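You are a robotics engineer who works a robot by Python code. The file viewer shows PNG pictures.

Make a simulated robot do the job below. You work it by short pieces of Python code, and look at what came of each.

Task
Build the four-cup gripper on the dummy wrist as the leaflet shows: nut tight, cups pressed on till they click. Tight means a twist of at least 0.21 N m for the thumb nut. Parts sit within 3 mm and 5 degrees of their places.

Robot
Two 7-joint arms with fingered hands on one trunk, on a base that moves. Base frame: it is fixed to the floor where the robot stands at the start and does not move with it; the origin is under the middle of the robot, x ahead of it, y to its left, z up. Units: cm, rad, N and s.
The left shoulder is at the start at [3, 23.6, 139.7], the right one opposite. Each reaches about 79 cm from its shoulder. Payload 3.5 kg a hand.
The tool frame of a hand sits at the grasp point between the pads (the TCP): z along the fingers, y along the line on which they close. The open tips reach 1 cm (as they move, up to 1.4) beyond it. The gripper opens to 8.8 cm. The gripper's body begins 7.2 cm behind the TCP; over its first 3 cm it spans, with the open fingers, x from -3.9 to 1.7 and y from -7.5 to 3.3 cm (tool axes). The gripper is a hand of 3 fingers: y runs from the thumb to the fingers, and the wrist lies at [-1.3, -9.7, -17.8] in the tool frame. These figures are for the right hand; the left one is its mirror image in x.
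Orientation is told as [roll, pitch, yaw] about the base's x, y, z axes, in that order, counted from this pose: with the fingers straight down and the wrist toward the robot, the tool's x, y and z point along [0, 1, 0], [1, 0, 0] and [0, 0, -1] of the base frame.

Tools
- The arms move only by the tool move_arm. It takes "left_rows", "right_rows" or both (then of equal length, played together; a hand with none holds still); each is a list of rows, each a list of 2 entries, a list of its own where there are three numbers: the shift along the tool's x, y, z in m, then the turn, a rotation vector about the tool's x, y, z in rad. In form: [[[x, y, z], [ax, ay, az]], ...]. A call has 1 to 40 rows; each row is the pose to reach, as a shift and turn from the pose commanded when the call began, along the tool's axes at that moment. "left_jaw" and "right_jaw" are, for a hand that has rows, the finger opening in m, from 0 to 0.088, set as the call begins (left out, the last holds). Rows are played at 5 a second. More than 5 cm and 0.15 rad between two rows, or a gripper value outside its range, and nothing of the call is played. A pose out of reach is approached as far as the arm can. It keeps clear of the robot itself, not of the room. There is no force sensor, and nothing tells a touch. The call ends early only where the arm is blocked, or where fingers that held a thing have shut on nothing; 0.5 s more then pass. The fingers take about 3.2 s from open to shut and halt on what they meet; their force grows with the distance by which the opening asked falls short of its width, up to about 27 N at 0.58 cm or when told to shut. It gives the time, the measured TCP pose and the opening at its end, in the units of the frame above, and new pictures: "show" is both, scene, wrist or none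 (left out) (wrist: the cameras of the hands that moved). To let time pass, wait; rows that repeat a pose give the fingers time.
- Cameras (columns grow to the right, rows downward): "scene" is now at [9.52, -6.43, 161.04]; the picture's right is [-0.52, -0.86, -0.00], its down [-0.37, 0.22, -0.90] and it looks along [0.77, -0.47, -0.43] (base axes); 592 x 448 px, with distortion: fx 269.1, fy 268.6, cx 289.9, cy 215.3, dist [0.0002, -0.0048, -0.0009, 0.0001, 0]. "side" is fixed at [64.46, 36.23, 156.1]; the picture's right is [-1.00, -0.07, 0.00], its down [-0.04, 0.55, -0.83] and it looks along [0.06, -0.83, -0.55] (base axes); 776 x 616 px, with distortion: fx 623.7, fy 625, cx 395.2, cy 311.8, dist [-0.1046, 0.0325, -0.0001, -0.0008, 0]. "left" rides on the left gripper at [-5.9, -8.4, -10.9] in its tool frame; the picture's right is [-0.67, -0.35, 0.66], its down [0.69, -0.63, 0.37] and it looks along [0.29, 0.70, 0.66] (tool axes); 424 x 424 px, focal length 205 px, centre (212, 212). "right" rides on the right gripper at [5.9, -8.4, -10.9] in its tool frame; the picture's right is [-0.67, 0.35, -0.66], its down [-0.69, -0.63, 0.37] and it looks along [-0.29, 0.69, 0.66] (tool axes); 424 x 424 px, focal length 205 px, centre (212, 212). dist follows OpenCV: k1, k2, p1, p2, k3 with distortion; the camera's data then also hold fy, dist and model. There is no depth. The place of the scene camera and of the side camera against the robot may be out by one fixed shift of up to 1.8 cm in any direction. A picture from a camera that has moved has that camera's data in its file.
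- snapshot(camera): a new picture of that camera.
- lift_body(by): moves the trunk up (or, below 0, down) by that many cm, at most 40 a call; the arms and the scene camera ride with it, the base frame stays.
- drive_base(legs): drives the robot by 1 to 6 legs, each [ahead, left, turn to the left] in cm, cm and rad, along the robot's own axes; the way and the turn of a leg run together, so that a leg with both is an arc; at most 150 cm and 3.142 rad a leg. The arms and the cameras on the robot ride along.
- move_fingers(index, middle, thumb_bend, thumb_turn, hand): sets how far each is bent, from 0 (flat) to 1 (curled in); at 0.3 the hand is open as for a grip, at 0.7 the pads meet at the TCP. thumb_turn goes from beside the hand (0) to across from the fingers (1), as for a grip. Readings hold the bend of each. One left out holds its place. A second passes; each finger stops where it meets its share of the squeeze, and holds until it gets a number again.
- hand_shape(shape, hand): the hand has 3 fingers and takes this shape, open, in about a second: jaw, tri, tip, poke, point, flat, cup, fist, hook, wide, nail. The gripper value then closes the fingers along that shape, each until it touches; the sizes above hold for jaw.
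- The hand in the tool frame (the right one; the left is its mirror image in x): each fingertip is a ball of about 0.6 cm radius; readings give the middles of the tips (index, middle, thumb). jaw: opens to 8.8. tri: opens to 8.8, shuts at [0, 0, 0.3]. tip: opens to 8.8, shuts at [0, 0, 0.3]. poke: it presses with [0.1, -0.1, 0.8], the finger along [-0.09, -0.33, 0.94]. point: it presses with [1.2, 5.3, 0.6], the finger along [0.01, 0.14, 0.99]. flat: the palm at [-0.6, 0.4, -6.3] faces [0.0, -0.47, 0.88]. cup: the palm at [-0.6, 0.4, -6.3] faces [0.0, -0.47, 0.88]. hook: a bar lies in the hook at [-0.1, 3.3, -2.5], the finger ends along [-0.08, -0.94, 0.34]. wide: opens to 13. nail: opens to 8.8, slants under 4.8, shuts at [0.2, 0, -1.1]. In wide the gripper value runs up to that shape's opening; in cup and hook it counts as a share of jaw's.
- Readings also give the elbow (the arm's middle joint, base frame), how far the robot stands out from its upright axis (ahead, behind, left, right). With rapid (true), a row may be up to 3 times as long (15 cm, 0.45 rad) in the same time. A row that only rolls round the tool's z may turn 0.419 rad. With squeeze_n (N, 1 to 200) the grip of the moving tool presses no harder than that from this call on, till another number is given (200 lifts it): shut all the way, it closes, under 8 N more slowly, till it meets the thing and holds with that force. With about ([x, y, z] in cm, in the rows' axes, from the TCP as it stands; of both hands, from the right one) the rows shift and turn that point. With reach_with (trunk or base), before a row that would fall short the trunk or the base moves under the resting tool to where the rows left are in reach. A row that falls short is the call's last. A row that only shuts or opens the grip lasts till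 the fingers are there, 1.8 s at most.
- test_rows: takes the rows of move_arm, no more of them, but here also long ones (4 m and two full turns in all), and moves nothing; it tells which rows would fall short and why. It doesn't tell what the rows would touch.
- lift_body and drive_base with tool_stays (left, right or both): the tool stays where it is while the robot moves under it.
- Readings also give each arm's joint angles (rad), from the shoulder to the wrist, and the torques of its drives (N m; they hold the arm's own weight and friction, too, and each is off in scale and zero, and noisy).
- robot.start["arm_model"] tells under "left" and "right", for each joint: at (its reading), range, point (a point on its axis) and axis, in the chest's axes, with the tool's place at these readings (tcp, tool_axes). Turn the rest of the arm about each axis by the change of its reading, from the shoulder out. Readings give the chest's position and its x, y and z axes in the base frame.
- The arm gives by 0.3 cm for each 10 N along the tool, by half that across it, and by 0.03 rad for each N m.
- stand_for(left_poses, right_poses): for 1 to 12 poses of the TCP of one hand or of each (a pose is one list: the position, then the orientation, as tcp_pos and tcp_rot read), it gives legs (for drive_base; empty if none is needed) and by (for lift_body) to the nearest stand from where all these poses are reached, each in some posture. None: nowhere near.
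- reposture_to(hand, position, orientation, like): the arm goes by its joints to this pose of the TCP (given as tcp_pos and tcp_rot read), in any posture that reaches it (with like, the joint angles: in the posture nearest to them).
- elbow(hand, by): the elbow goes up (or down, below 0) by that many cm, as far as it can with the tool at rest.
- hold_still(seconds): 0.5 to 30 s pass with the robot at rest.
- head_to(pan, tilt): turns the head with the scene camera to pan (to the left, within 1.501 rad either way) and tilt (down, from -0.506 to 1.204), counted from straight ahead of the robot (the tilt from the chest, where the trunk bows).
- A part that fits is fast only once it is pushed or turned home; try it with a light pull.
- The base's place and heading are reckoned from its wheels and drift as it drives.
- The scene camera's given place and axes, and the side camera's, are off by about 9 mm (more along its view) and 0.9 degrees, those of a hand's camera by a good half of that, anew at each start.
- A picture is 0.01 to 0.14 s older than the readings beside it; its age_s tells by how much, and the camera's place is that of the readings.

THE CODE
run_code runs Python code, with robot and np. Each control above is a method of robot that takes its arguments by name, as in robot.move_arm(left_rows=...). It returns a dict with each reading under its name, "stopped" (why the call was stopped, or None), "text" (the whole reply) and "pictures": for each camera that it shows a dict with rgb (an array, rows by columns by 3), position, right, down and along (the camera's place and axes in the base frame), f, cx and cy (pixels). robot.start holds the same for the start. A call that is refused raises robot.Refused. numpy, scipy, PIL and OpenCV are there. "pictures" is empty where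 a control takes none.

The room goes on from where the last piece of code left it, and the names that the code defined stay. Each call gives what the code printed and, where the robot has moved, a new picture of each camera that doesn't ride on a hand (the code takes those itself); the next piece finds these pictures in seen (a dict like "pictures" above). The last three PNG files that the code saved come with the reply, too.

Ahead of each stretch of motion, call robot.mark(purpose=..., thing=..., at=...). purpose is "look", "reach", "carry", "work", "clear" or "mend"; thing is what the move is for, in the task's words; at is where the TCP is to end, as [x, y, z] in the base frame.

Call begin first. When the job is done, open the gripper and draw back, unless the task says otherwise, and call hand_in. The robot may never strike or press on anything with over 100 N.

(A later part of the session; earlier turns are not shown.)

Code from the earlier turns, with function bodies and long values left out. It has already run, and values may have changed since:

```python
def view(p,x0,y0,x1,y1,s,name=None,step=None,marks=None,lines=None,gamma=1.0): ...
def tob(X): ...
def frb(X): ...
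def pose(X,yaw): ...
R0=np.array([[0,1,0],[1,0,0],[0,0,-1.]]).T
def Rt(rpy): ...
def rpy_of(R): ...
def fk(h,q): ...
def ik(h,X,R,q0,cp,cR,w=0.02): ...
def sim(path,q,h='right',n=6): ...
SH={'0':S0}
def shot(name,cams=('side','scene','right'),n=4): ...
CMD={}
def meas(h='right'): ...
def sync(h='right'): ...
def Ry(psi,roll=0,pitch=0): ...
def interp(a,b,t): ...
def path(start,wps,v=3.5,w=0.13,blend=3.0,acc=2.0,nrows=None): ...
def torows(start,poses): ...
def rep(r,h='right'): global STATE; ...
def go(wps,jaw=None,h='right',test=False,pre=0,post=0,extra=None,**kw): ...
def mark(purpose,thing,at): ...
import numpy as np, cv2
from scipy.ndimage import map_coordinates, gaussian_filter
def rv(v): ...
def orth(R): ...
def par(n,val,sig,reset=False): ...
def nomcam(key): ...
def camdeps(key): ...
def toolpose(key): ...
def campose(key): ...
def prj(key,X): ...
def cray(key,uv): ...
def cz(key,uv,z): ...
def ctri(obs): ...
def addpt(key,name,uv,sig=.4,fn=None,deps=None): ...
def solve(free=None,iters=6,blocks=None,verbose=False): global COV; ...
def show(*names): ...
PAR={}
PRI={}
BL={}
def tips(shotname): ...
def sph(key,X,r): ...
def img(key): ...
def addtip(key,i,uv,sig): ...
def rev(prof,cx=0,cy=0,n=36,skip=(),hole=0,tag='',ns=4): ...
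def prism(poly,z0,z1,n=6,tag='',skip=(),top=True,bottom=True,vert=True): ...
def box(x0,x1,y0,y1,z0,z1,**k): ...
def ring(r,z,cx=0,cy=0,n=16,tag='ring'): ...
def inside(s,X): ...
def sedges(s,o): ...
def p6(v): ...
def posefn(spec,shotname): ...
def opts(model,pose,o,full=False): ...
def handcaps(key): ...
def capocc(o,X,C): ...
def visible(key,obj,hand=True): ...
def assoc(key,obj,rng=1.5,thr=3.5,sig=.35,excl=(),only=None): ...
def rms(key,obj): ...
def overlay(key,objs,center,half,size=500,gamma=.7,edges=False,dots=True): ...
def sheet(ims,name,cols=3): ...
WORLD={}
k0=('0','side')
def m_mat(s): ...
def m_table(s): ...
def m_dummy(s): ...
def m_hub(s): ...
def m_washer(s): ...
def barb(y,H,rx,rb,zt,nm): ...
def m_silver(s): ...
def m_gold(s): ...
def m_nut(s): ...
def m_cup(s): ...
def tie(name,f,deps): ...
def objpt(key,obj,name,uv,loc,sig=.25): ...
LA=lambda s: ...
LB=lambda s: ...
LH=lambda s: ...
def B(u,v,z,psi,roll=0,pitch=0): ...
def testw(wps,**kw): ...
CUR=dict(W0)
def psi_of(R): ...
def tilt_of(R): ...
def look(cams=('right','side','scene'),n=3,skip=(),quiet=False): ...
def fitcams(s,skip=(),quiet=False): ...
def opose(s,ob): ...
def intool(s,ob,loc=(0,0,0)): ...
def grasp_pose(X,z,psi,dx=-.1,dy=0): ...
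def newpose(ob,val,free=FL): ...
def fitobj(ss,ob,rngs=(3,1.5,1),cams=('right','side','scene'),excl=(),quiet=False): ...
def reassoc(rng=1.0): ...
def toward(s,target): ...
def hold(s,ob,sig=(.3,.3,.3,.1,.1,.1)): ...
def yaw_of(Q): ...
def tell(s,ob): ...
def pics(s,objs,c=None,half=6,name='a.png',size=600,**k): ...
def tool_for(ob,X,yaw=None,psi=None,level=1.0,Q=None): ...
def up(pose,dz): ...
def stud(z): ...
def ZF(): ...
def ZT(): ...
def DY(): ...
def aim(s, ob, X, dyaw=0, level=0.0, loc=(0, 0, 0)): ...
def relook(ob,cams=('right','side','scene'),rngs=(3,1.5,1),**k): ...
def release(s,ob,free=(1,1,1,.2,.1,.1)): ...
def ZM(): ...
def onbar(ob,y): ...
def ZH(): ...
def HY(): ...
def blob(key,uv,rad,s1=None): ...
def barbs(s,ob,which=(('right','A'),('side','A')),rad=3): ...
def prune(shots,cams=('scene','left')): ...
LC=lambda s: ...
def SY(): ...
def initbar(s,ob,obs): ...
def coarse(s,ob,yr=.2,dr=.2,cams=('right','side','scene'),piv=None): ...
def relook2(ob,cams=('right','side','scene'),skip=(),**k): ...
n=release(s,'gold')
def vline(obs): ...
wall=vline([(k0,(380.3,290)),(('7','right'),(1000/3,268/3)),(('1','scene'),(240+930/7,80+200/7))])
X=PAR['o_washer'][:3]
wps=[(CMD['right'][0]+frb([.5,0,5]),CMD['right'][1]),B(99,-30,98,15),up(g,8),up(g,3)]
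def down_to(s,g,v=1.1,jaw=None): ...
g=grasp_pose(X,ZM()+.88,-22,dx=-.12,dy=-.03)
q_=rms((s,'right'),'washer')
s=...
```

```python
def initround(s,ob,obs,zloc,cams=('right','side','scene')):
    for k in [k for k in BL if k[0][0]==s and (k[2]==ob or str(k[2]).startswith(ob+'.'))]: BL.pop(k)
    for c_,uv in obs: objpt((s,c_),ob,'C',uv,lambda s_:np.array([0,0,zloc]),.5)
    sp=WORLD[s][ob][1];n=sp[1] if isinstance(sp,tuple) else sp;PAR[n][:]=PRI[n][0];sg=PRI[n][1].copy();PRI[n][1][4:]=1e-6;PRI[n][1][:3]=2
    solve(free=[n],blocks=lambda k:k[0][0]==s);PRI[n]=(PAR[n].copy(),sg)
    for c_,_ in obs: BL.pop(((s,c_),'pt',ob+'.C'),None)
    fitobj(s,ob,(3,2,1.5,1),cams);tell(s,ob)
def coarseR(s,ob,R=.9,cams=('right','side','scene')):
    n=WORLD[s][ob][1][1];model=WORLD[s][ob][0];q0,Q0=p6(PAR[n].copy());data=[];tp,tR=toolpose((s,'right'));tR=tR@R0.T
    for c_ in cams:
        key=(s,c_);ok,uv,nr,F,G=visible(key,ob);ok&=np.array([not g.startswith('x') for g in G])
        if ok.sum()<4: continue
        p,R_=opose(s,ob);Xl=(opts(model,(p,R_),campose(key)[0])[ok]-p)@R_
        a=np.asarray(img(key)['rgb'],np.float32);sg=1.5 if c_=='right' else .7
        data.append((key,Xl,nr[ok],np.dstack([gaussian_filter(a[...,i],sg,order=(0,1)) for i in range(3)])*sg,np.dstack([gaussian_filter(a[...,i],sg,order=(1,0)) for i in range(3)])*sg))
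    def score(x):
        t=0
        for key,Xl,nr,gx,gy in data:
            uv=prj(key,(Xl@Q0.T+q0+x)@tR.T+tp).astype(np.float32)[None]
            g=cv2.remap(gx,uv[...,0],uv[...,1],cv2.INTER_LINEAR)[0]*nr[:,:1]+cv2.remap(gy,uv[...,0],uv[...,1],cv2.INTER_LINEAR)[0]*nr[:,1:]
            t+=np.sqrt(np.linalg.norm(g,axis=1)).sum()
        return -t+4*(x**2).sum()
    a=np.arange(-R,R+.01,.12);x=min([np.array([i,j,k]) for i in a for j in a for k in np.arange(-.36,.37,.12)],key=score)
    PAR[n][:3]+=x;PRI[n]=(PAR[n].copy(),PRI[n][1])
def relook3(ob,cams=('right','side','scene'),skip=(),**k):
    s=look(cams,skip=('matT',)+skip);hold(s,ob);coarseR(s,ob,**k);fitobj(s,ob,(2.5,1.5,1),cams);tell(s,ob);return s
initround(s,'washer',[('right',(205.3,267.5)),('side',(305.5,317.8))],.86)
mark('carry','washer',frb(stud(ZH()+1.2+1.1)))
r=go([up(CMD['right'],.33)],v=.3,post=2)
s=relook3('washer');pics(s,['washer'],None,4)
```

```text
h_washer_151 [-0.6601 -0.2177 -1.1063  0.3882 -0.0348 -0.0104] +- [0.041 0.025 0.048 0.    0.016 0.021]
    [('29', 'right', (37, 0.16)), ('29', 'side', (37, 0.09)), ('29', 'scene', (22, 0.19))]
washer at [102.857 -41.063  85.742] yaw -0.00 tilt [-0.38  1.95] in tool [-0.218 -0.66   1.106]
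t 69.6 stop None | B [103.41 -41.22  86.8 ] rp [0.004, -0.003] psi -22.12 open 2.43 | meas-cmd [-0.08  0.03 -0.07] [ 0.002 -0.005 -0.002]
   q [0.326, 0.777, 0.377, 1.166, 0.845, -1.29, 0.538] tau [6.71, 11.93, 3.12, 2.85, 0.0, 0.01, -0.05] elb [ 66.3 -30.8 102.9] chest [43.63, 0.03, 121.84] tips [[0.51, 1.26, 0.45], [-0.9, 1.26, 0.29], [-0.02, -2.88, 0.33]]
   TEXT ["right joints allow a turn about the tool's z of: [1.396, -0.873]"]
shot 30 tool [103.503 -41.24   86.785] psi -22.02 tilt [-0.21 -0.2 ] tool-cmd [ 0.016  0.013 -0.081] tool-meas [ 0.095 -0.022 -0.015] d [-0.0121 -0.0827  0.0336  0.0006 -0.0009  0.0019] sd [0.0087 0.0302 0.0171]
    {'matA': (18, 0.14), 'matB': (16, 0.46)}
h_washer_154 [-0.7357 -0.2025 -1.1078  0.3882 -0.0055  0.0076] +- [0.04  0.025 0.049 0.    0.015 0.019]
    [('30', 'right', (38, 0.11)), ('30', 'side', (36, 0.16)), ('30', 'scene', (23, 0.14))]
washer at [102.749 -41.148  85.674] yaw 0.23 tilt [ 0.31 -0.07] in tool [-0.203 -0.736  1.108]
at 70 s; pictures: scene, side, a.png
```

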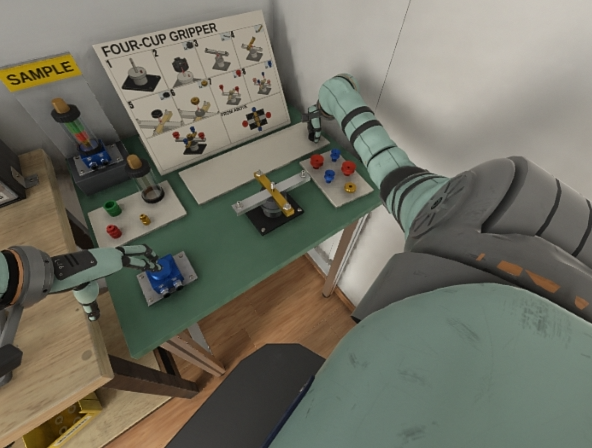

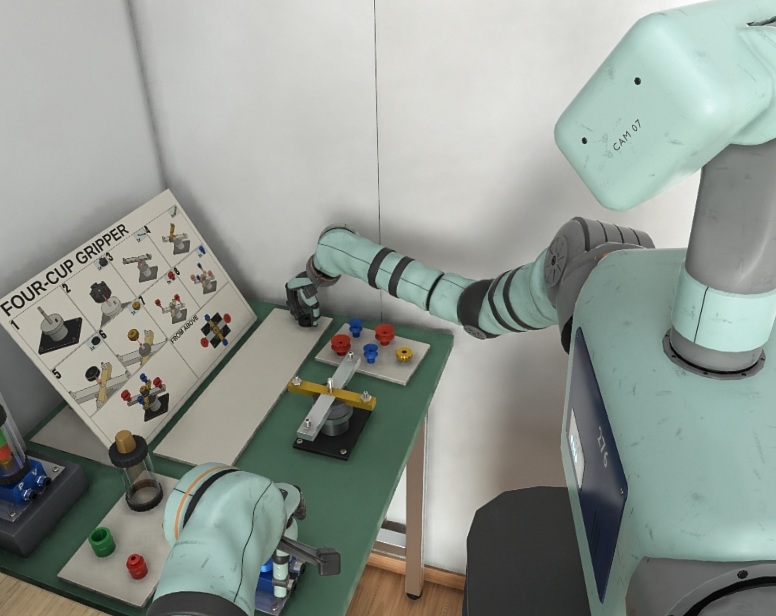

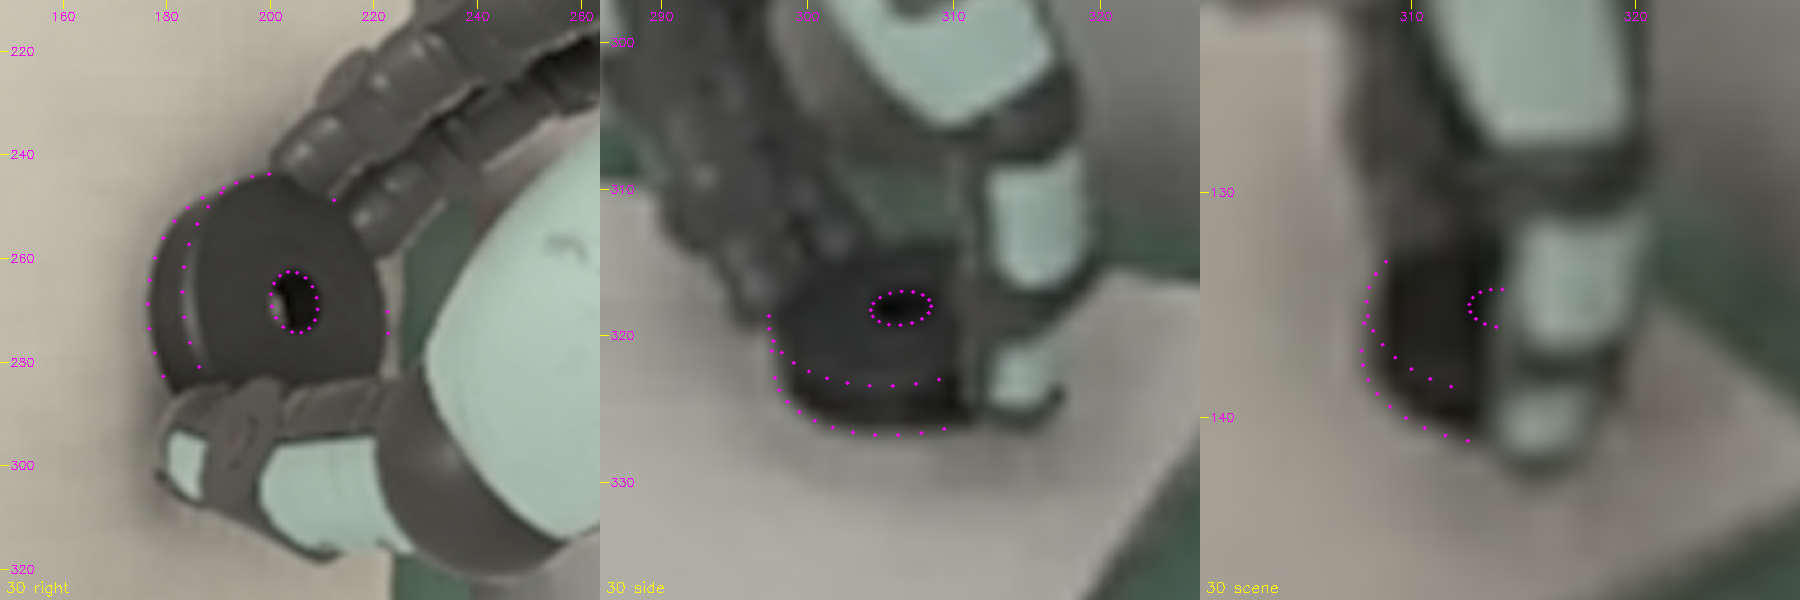

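```python
r=go([up(CMD['right'],3)],v=.9)
s=relook3('washer');pics(s,['washer'],None,4)
```

```text
t 71.1 stop None | B [103.48 -41.18  89.86] rp [0.004, -0.001] psi -22.12 open 2.43 | meas-cmd [-0.01  0.07 -0.01] [ 0.003 -0.003 -0.002]
   q [0.333, 0.803, 0.398, 1.227, 0.89, -1.393, 0.583] tau [7.8, 12.59, 3.26, 3.05, 0.0, 0.35, -0.1] elb [ 66.3 -31.5 103.2] chest [43.63, 0.01, 121.84] tips [[0.51, 1.26, 0.45], [-0.9, 1.26, 0.29], [-0.02, -2.88, 0.33]]
   TEXT ["right joints allow a turn about the tool's z of: [1.571, -1.047]"]
shot 31 tool [103.444 -41.158  89.828] psi -22.10 tilt [-0.06 -0.19] tool-cmd [-0.043  0.095 -0.038] tool-meas [-0.037  0.023 -0.032] d [0.0407 0.0178 0.1279 0.     0.0003 0.0004] sd [0.0104 0.0448 0.0212]
    {'matA': (19, 0.07), 'matB': (15, 0.25)}
h_washer_157 [-0.7268 -0.2048 -1.113   0.3882  0.0441  0.0697] +- [0.047 0.031 0.059 0.    0.016 0.016]
    [('31', 'right', (35, 0.21)), ('31', 'side', (35, 0.32)), ('31', 'scene', (20, 0.26))]
washer at [102.694 -41.07   88.714] yaw 0.24 tilt [ 2.68 -4.03] in tool [-0.205 -0.727  1.113]
at 71 s; pictures: scene, side, a.png
```

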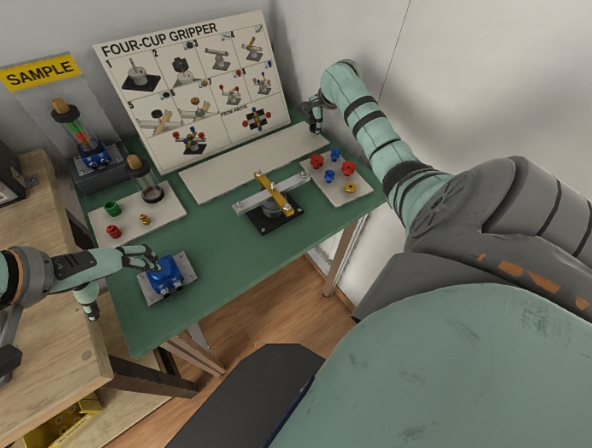

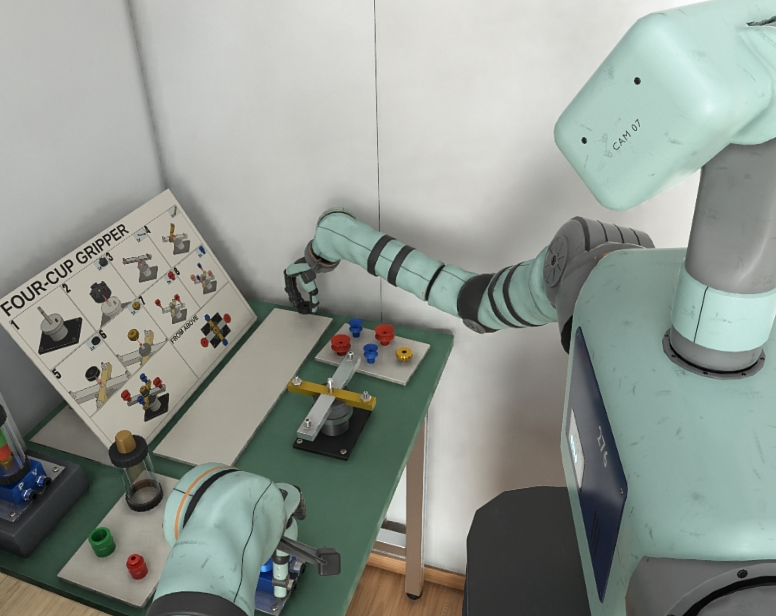

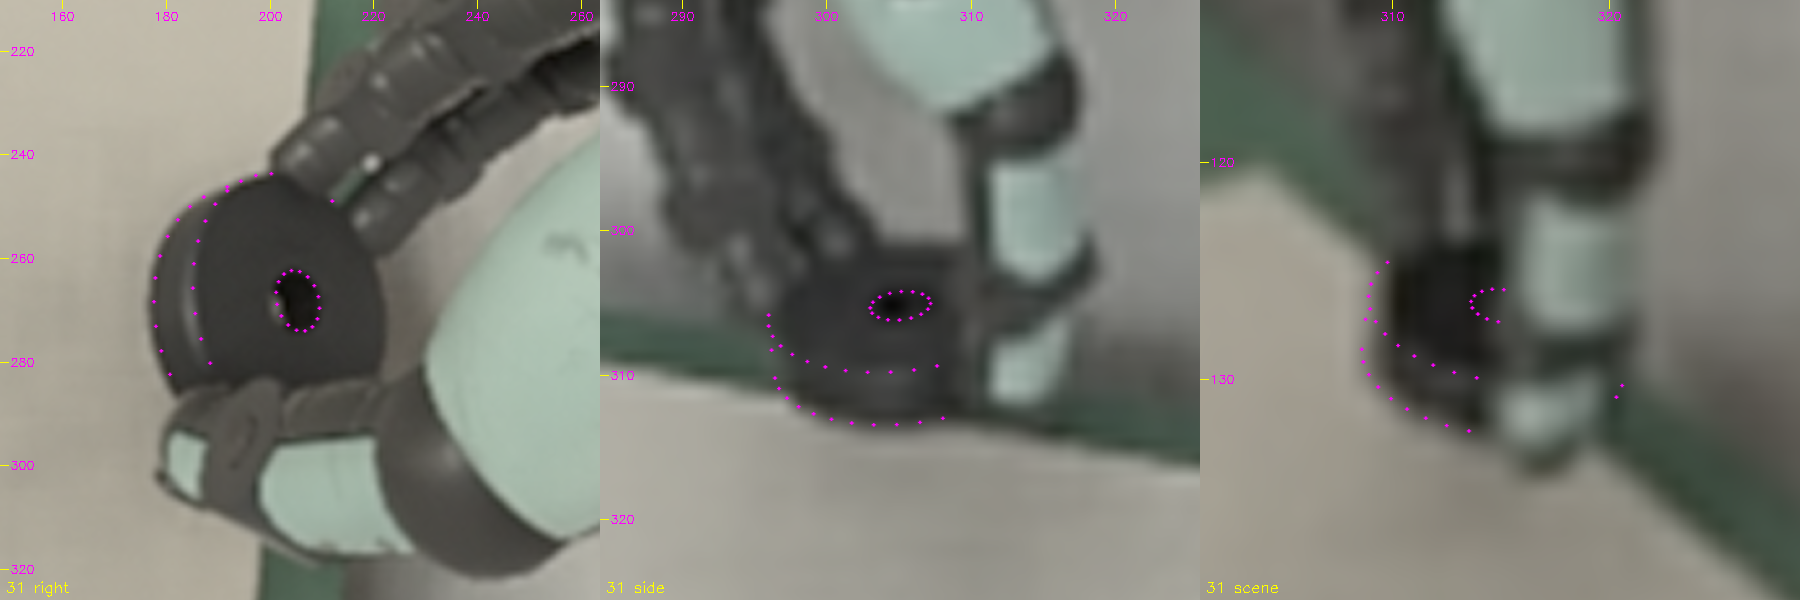

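```python
T=tool_for('washer',stud(ZT()+.55),psi=45,level=0)
wps=[(CMD['right'][0]+frb([-1.5,2.5,8]),Ry(-15)),up(T,2.2),T]
if 'every row' in go(wps,test=True,blend=[5,2,0],acc=3,v=3.2):
    r=go(wps,blend=[5,2,0],acc=3,v=3.2)
    s=relook3('washer',('right','side','scene','left'));print(stud(ZT()));pics(s,['washer','dummy','gold'],stud(95.5),4,size=600)
```

```text
15 rows: every row is in reach
right fingertips at the last pose, as now bent (base frame): [[82.4, -33.8, 96.3], [83.1, -35.0, 96.4], [79.0, -36.4, 96.4]]
t 74.6 stop None | B [ 87.29 -15.19  96.69] rp [0.002, 0.002] psi 44.63 open 2.43 | meas-cmd [-0.08  0.06 -0.11] [ 0.001  0.003 -0.006]
   q [0.038, 0.742, 0.307, 2.176, 1.686, -1.876, 0.354] tau [4.86, 7.2, 3.82, 1.67, 0.13, 0.33, -0.09] elb [ 58.2 -32.2 100.2] chest [43.33, -0.04, 121.94] tips [[0.51, 1.26, 0.45], [-0.9, 1.26, 0.29], [-0.02, -2.88, 0.33]]
   TEXT ["right joints allow a turn about the tool's z of: [2.269, -4.538]"]
shot 32 tool [ 87.285 -15.169  96.686] psi 44.70 tilt [0.15 0.07] tool-cmd [-0.083  0.082 -0.118] tool-meas [-0.005  0.018 -0.004] d [ 0.0753  0.0375  0.0393 -0.0001 -0.0025 -0.    ] sd [0.0066 0.0053 0.0129]
    {'matA': (30, 0.13), 'matB': (5, 0.12), 'matC': (50, 0.27), 'dummy': (39, 0.24), 'hub': (38, 0.46), 'silver': (51, 0.33), 'gold': (31, 0.23)}
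h_washer_161 [-0.7703 -0.1736 -1.023   0.3882 -0.0099  0.011 ] +- [0.023 0.015 0.022 0.    0.011 0.018]
    [('32', 'right', (37, 0.15)), ('32', 'side', (41, 0.22)), ('32', 'scene', (43, 0.14)), ('32', 'left', (31, 0.46))]
washer at [ 86.857 -15.836  95.665] yaw 66.95 tilt [0.2  0.91] in tool [-0.174 -0.77   1.023]
[ 86.9995 -15.9096  95.1406]
at 75 s; pictures: scene, side, a.png
```

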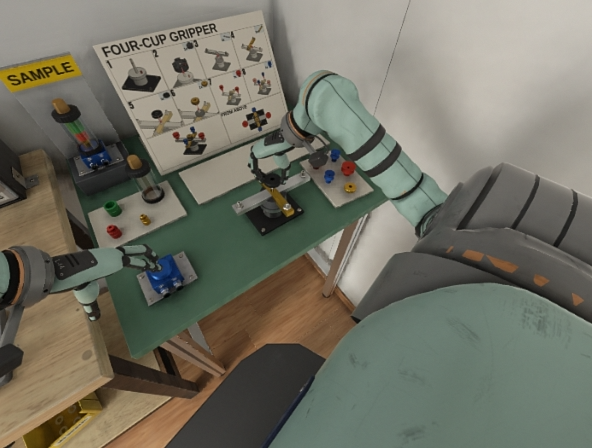

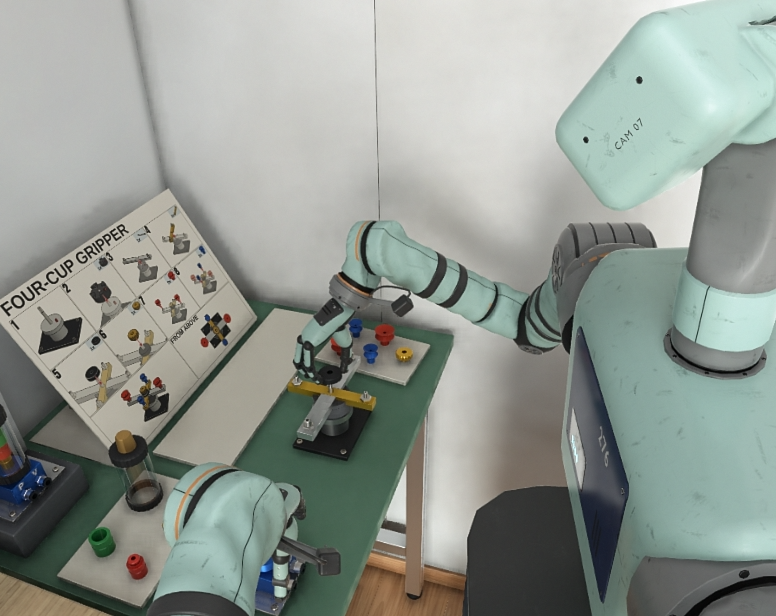

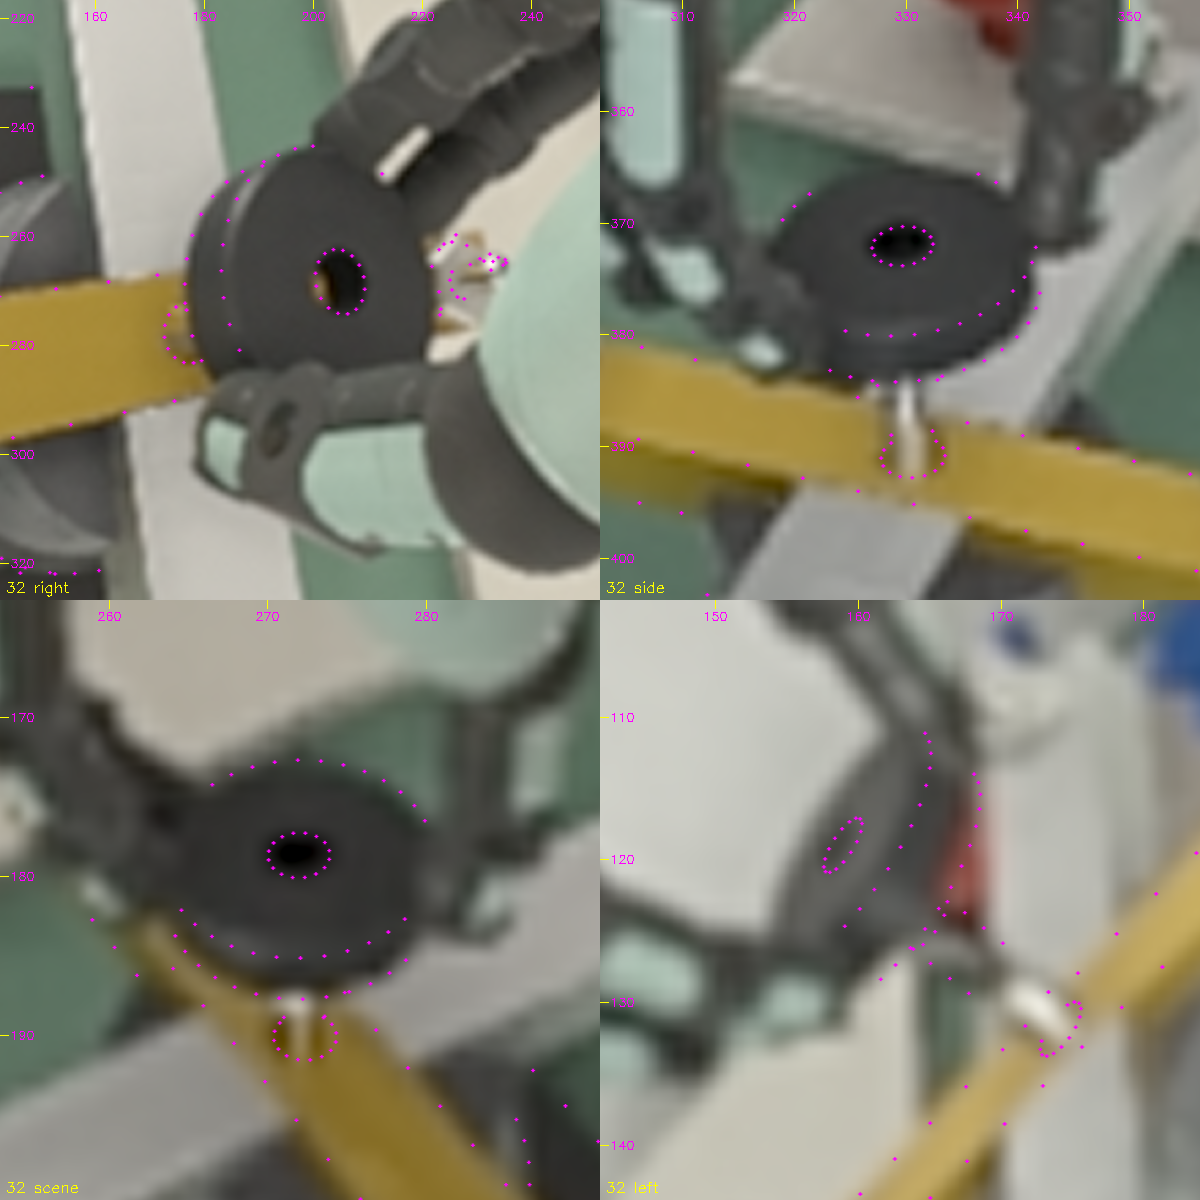

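```python
def off(s,ob,X): return opose(s,ob)[0]-X
A=aim(s,'washer',stud(ZT()+.1));r=go([A],v=.3)
s=relook3('washer',R=.25);e=off(s,'washer',stud(ZT()));print(e)
if np.hypot(*e[:2])<.075:
    A=aim(s,'washer',stud(ZT()-.6)+[*e[:2]*.4,0]);r=go([A],v=.35)
    s=relook3('washer',R=.25);e=off(s,'washer',stud(ZT()));print(e)
pics(s,['washer','dummy','gold'],stud(95),4,size=600)
```

```text
t 75.4 stop None | B [ 87.53 -15.36  96.3 ] rp [0.002, 0.005] psi 44.75 open 2.43 | meas-cmd [ 0.02 -0.03 -0.08] [-0.001  0.005 -0.004]
   q [0.038, 0.733, 0.305, 2.166, 1.674, -1.871, 0.339] tau [4.08, 7.12, 3.87, 1.83, 0.14, 0.32, -0.08] elb [ 58.2 -32.1  99.8] chest [43.35, -0.04, 121.94] tips [[0.51, 1.26, 0.45], [-0.9, 1.26, 0.29], [-0.02, -2.88, 0.33]]
   TEXT ["right joints allow a turn about the tool's z of: [1.396, -4.538]"]
shot 33 tool [ 87.512 -15.237  96.286] psi 44.76 tilt [0.2  0.09] tool-cmd [ 0.002  0.088 -0.093] tool-meas [-0.013  0.121 -0.014] d [-0.0334 -0.0231 -0.0456  0.     -0.001   0.0007] sd [0.0061 0.005  0.0125]
    {'matA': (30, 0.15), 'matB': (4, 0.12), 'matC': (53, 0.31), 'dummy': (42, 0.18), 'hub': (38, 0.4), 'silver': (49, 0.35), 'gold': (32, 0.16)}
h_washer_164 [-0.7431 -0.1945 -1.0441  0.3882 -0.0195 -0.0061] +- [0.021 0.015 0.023 0.    0.011 0.015]
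    [('33', 'right', (39, 0.15)), ('33', 'side', (42, 0.21)), ('33', 'scene', (40, 0.12))]
washer at [ 87.118 -15.9    95.245] yaw 67.00 tilt [-0.84  0.64] in tool [-0.194 -0.743  1.044]
[0.1187 0.0101 0.104 ]
at 75 s; pictures: scene, side, a.png
```

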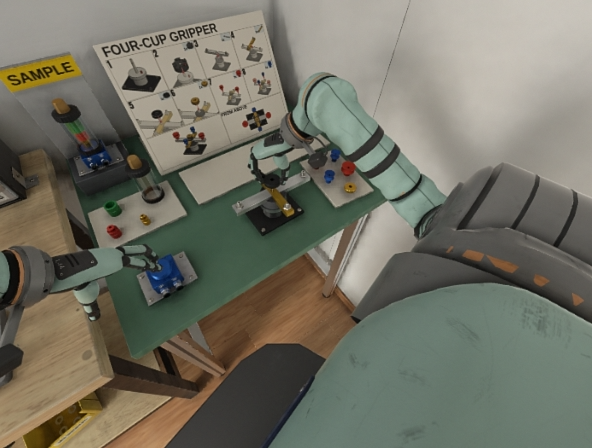

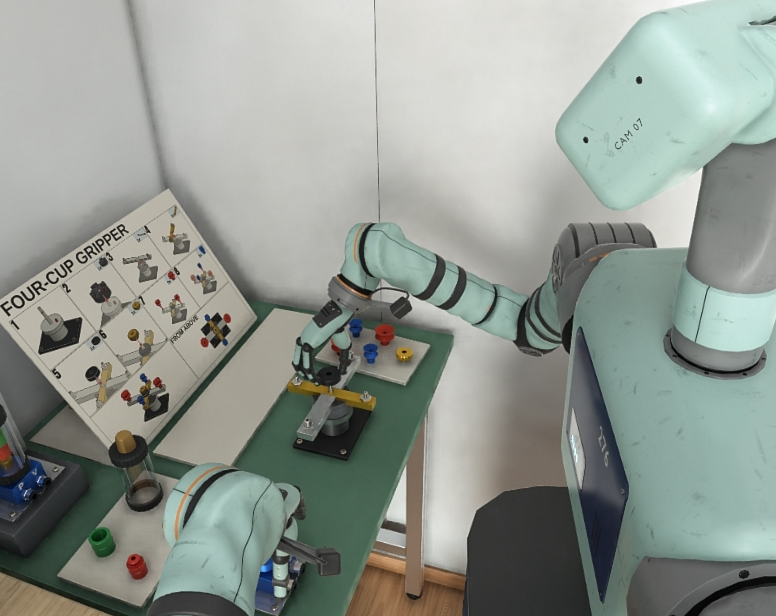

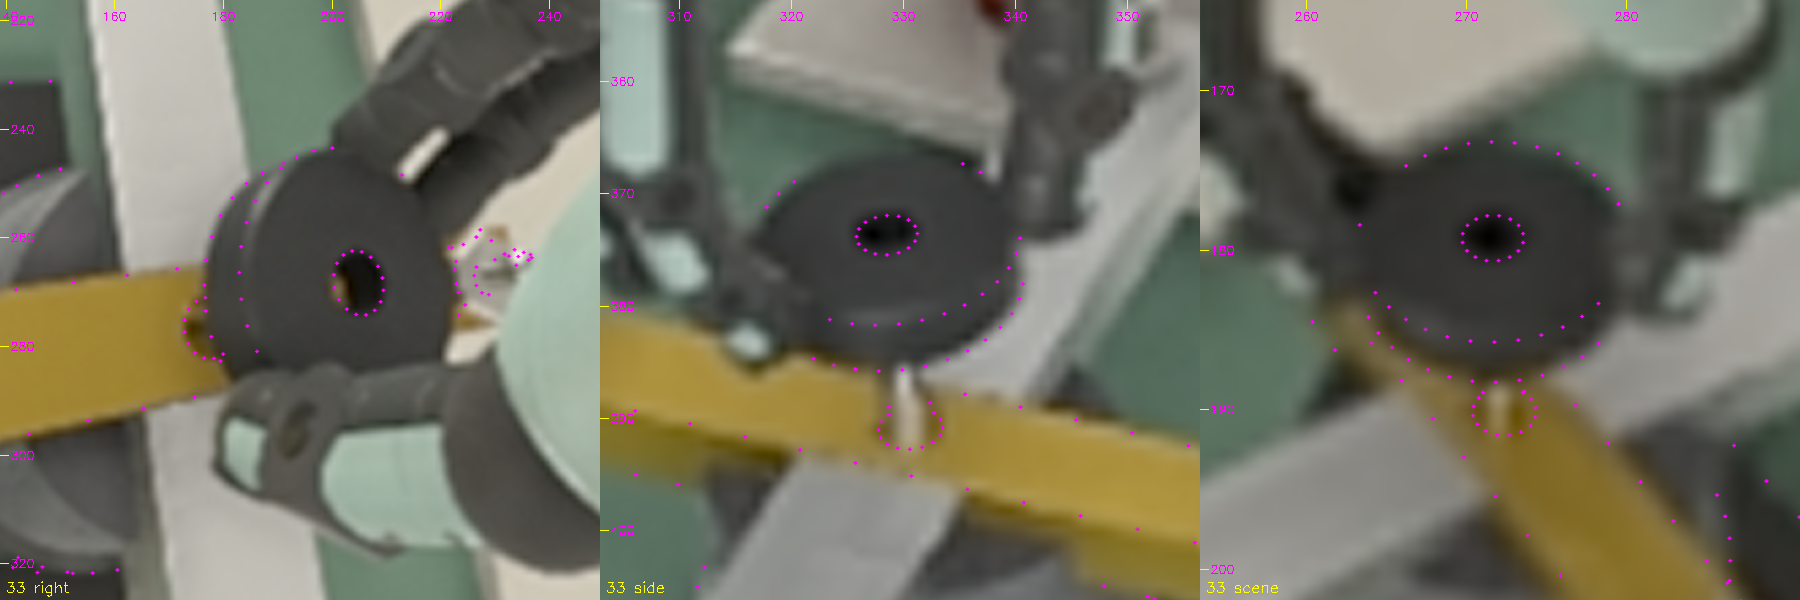

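```python
A=aim(s,'washer',stud(ZT()+.06));z0=intool(s,'washer')[2]
r=go([A,up(A,-.55)],v=.18,blend=0)
s=relook3('washer',R=.25);e=off(s,'washer',stud(ZT()));print(e)
def ZB(): return PAR[CUR['gold'][1]][2]+1.18
if e[2]<-.3 and abs(intool(s,'washer')[2]-z0)<.1:
    A=aim(s,'washer',stud(ZB()+.06)+[*e[:2]*.4,0]);r=go([A],v=.6)
    s=relook3('washer',R=.25);print(off(s,'washer',stud(ZB())))
pics(s,['washer','dummy','gold'],stud(94),4,size=600)
```

```text
t 76.7 stop None | B [ 87.34 -15.24  95.69] rp [0.002, 0.003] psi 44.75 open 2.34 | meas-cmd [-0.05  0.1  -0.1 ] [ 0.     0.004 -0.004]
   q [0.026, 0.719, 0.304, 2.166, 1.658, -1.862, 0.321] tau [3.93, 7.05, 3.69, 2.01, 0.13, 0.39, -0.1] elb [ 58.  -31.8  99.6] chest [43.35, -0.03, 121.94] tips [[0.6, 1.18, 0.37], [-0.97, 1.35, 0.27], [-0.07, -2.9, 0.23]]
   TEXT ["right joints allow a turn about the tool's z of: [2.269, -4.538]"]
shot 34 tool [ 87.335 -15.244  95.736] psi 44.70 tilt [0.24 0.08] tool-cmd [-0.057  0.091 -0.049] tool-meas [-0.008 -0.008  0.046] d [ 0.0691  0.0512  0.0156 -0.0001 -0.0005 -0.0006] sd [0.0065 0.0051 0.0126]
    {'matA': (30, 0.12), 'matB': (4, 0.13), 'matC': (48, 0.25), 'dummy': (43, 0.18), 'hub': (37, 0.43), 'silver': (47, 0.35), 'gold': (23, 0.3)}
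h_washer_167 [-0.7479 -0.2244 -1.099   0.3882 -0.022   0.0212] +- [0.024 0.015 0.023 0.    0.011 0.019]
    [('34', 'right', (37, 0.19)), ('34', 'side', (44, 0.15)), ('34', 'scene', (48, 0.12))]
washer at [ 86.957 -15.931  94.64 ] yaw 66.94 tilt [0.22 1.83] in tool [-0.224 -0.748  1.099]
[-0.0429 -0.0215 -0.5008]
t 78.0 stop None | B [ 87.52 -15.37  93.84] rp [0.002, 0.001] psi 44.75 open 2.35 | meas-cmd [ 0.1  -0.05 -0.11] [ 0.001  0.002 -0.004]
   q [0.014, 0.66, 0.298, 2.142, 1.606, -1.848, 0.26] tau [3.37, 7.41, 3.43, 2.31, 0.35, 0.12, -0.03] elb [ 57.1 -30.7  98.5] chest [43.34, -0.03, 121.94] tips [[0.6, 1.18, 0.37], [-0.97, 1.35, 0.27], [-0.09, -2.97, 0.23]]
   TEXT ["right joints allow a turn about the tool's z of: [2.269, -4.538]"]
shot 35 tool [ 87.399 -15.253  93.881] psi 44.65 tilt [0.18 0.02] tool-cmd [-0.019  0.069 -0.069] tool-meas [-0.119  0.116  0.041] d [-0.0371  0.0663  0.0311  0.0012 -0.0005 -0.0017] sd [0.0067 0.004  0.0121]
    {'matA': (29, 0.13), 'matC': (43, 0.28), 'dummy': (67, 0.23), 'hub': (33, 0.43), 'silver': (37, 0.29), 'gold': (21, 0.18)}
h_washer_170 [-0.7515 -0.1987 -1.1278  0.3882 -0.017   0.0202] +- [0.022 0.015 0.024 0.    0.01  0.014]
    [('35', 'right', (31, 0.11)), ('35', 'side', (38, 0.12)), ('35', 'scene', (36, 0.11))]
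washer at [ 87.    -15.923  92.755] yaw 66.89 tilt [0.32 1.52] in tool [-0.199 -0.752  1.128]
[ 0.001  -0.0134  0.0102]
at 78 s; pictures: scene, side, a.png
```

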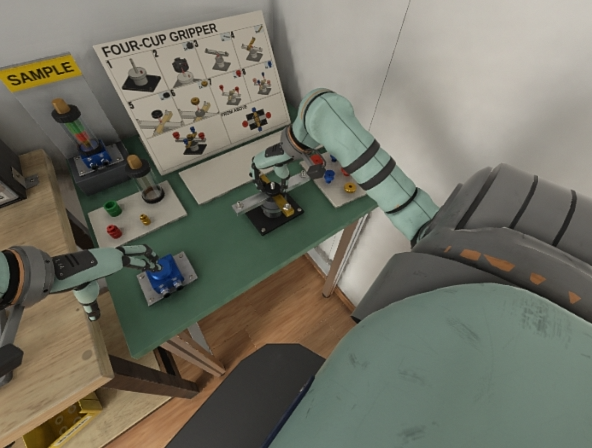

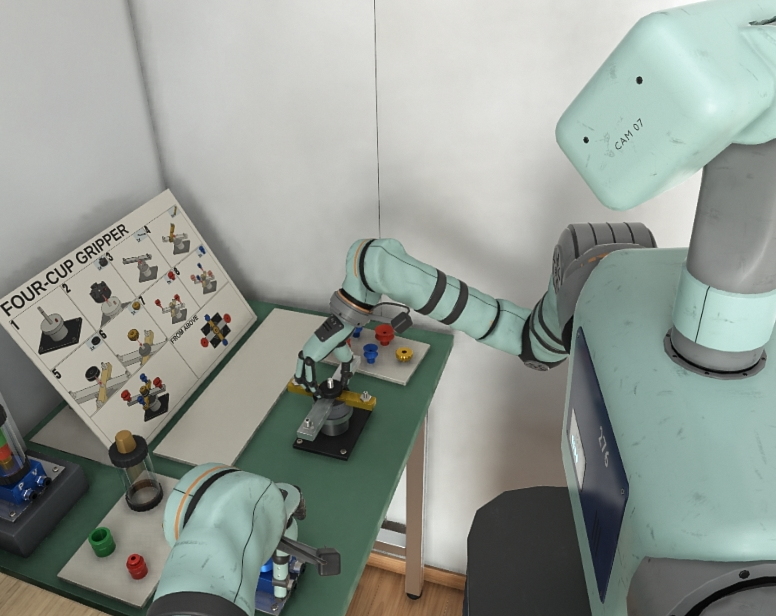

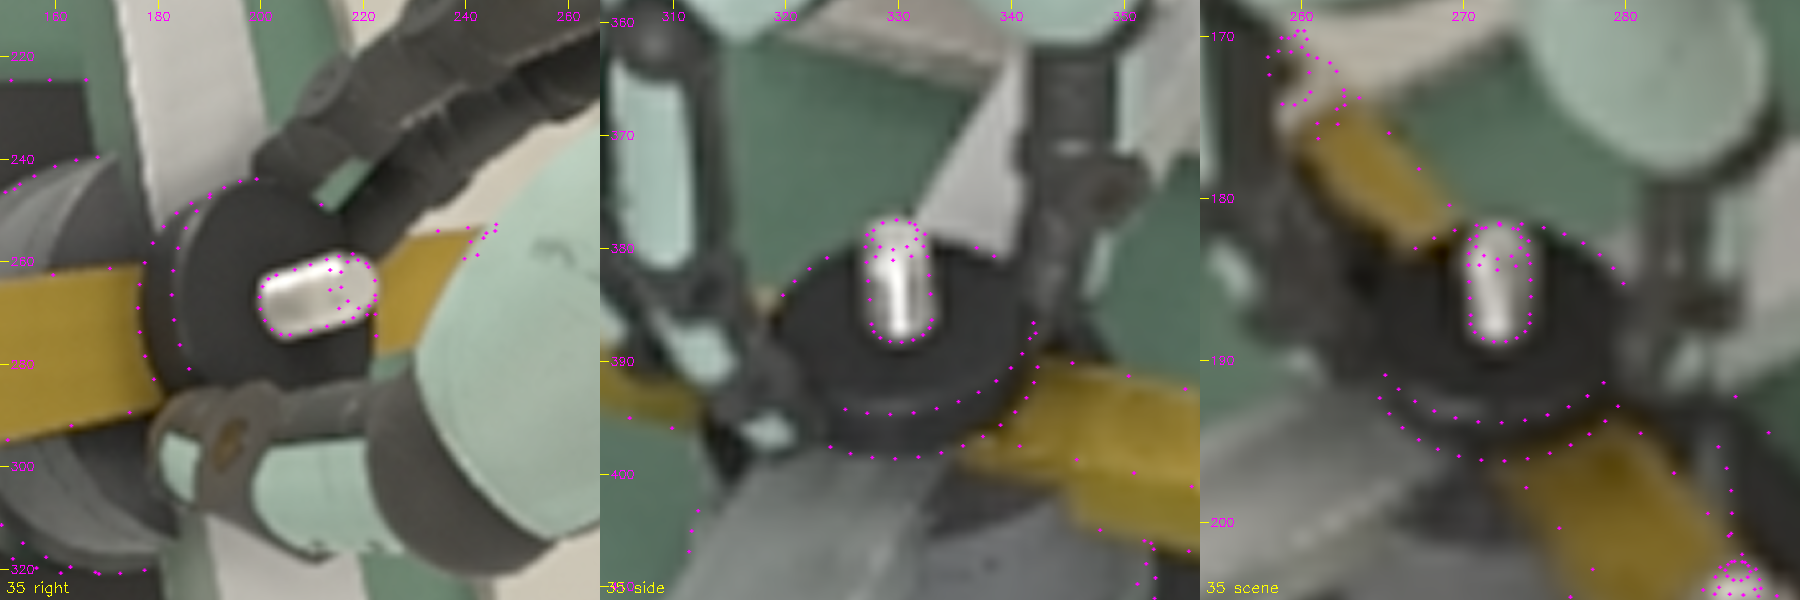

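```python
mark('clear','washer',up(CMD['right'],5)[0])
r=go([],jaw=5.1,pre=1);n=release(s,'washer')
X=PAR['o_nut'][:3].copy();g=grasp_pose(X,ZM()+1.5,0,dx=-.15)
mark('reach','thumb nut',g[0])
wps=[up(CMD['right'],5),(g[0]+frb([.5,2,12]),g[1]),up(g,4.2)]
if r['right_fingertips'][2][1]<-3.05 and 'every row' in go(wps,test=True,blend=[1.8,4,0],v=3):
    r=go(wps,blend=[1.8,4,0],v=3)
    s=look(('right','side','scene','left'),skip=('matT','washer','nut'));fitobj(s,'washer',cams=('right','side','scene','left'));tell(s,'washer');tell(s,'nut');pics(s,['nut','b2','r2'],None,5,size=600)
    view(SH[s]['right'],0,0,424,424,3,'b.png',20)
```

```text
t 79.5 stop None | B [ 87.5  -15.36  93.81] rp [0.002, 0.003] psi 44.75 open 5.41 | meas-cmd [ 0.08 -0.04 -0.14] [ 0.     0.004 -0.004]
   q [0.012, 0.66, 0.298, 2.143, 1.604, -1.848, 0.258] tau [4.31, 7.34, 3.61, 2.04, 0.22, 0.29, -0.06] elb [ 57.1 -30.7  98.5] chest [43.34, -0.03, 121.93] tips [[0.55, 3.23, 0.29], [-1.06, 3.06, 0.31], [-0.05, -3.4, 0.22]]
   TEXT ["right joints allow a turn about the tool's z of: [2.269, -4.538]"]
12 rows: every row is in reach
right fingertips at the last pose, as now bent (base frame): [[74.1, -53.1, 91.0], [73.6, -54.5, 91.0], [67.5, -52.1, 91.0]]
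t 82.5 stop None | B [ 81.1  -35.08  91.16] rp [0.0, -0.002] psi -0.11 open 5.24 | meas-cmd [-0.03  0.12 -0.22] [-0.    -0.002 -0.002]
   q [-0.305, 0.48, 0.778, 2.119, 1.346, -1.723, 0.363] tau [0.1, 8.13, 3.34, 2.3, 0.12, 0.26, -0.03] elb [ 45.8 -29.7  97.4] chest [43.33, 0.09, 121.9] tips [[0.55, 3.23, 0.29], [-1.06, 3.06, 0.31], [-0.03, -3.33, 0.29]]
   TEXT ["right joints allow a turn about the tool's z of: [3.491, -4.538]"]
shot 36 tool [ 81.028 -35.014  91.212] psi -0.04 tilt [-0.13 -0.01] tool-cmd [-0.102  0.191 -0.163] tool-meas [-0.071  0.069  0.052] d [-0.1463 -0.0537 -0.0388 -0.0018  0.0003  0.0015] sd [0.0095 0.0095 0.0106]
    {'matA': (31, 0.15), 'matB': (24, 0.34), 'dummy': (48, 0.2), 'hub': (28, 0.3), 'silver': (26, 0.22), 'gold': (5, 0.12), 'r1': (73, 0.25), 'r2': (41, 0.27), 'b1': (7, 0.13), 'b2': (73, 0.17)}
o_washer_171 [ 86.9637 -15.9397  92.7217   1.1674  -0.0143  -0.0065] +- [0.034 0.045 0.049 0.    0.018 0.02 ]
    [('36', 'right', None), ('36', 'side', (53, 0.1)), ('36', 'scene', (51, 0.13)), ('36', 'left', (47, 0.35))]
washer at [ 86.964 -15.94   92.722] yaw 66.88 tilt [-0.37  0.82] in tool [19.079  5.924 -1.494]
nut at [ 81.131 -35.355  85.676] yaw 0.00 tilt [0. 0.] in tool [-0.342  0.09   5.537]
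at 83 s; pictures: scene, side, a.png, b.png
```

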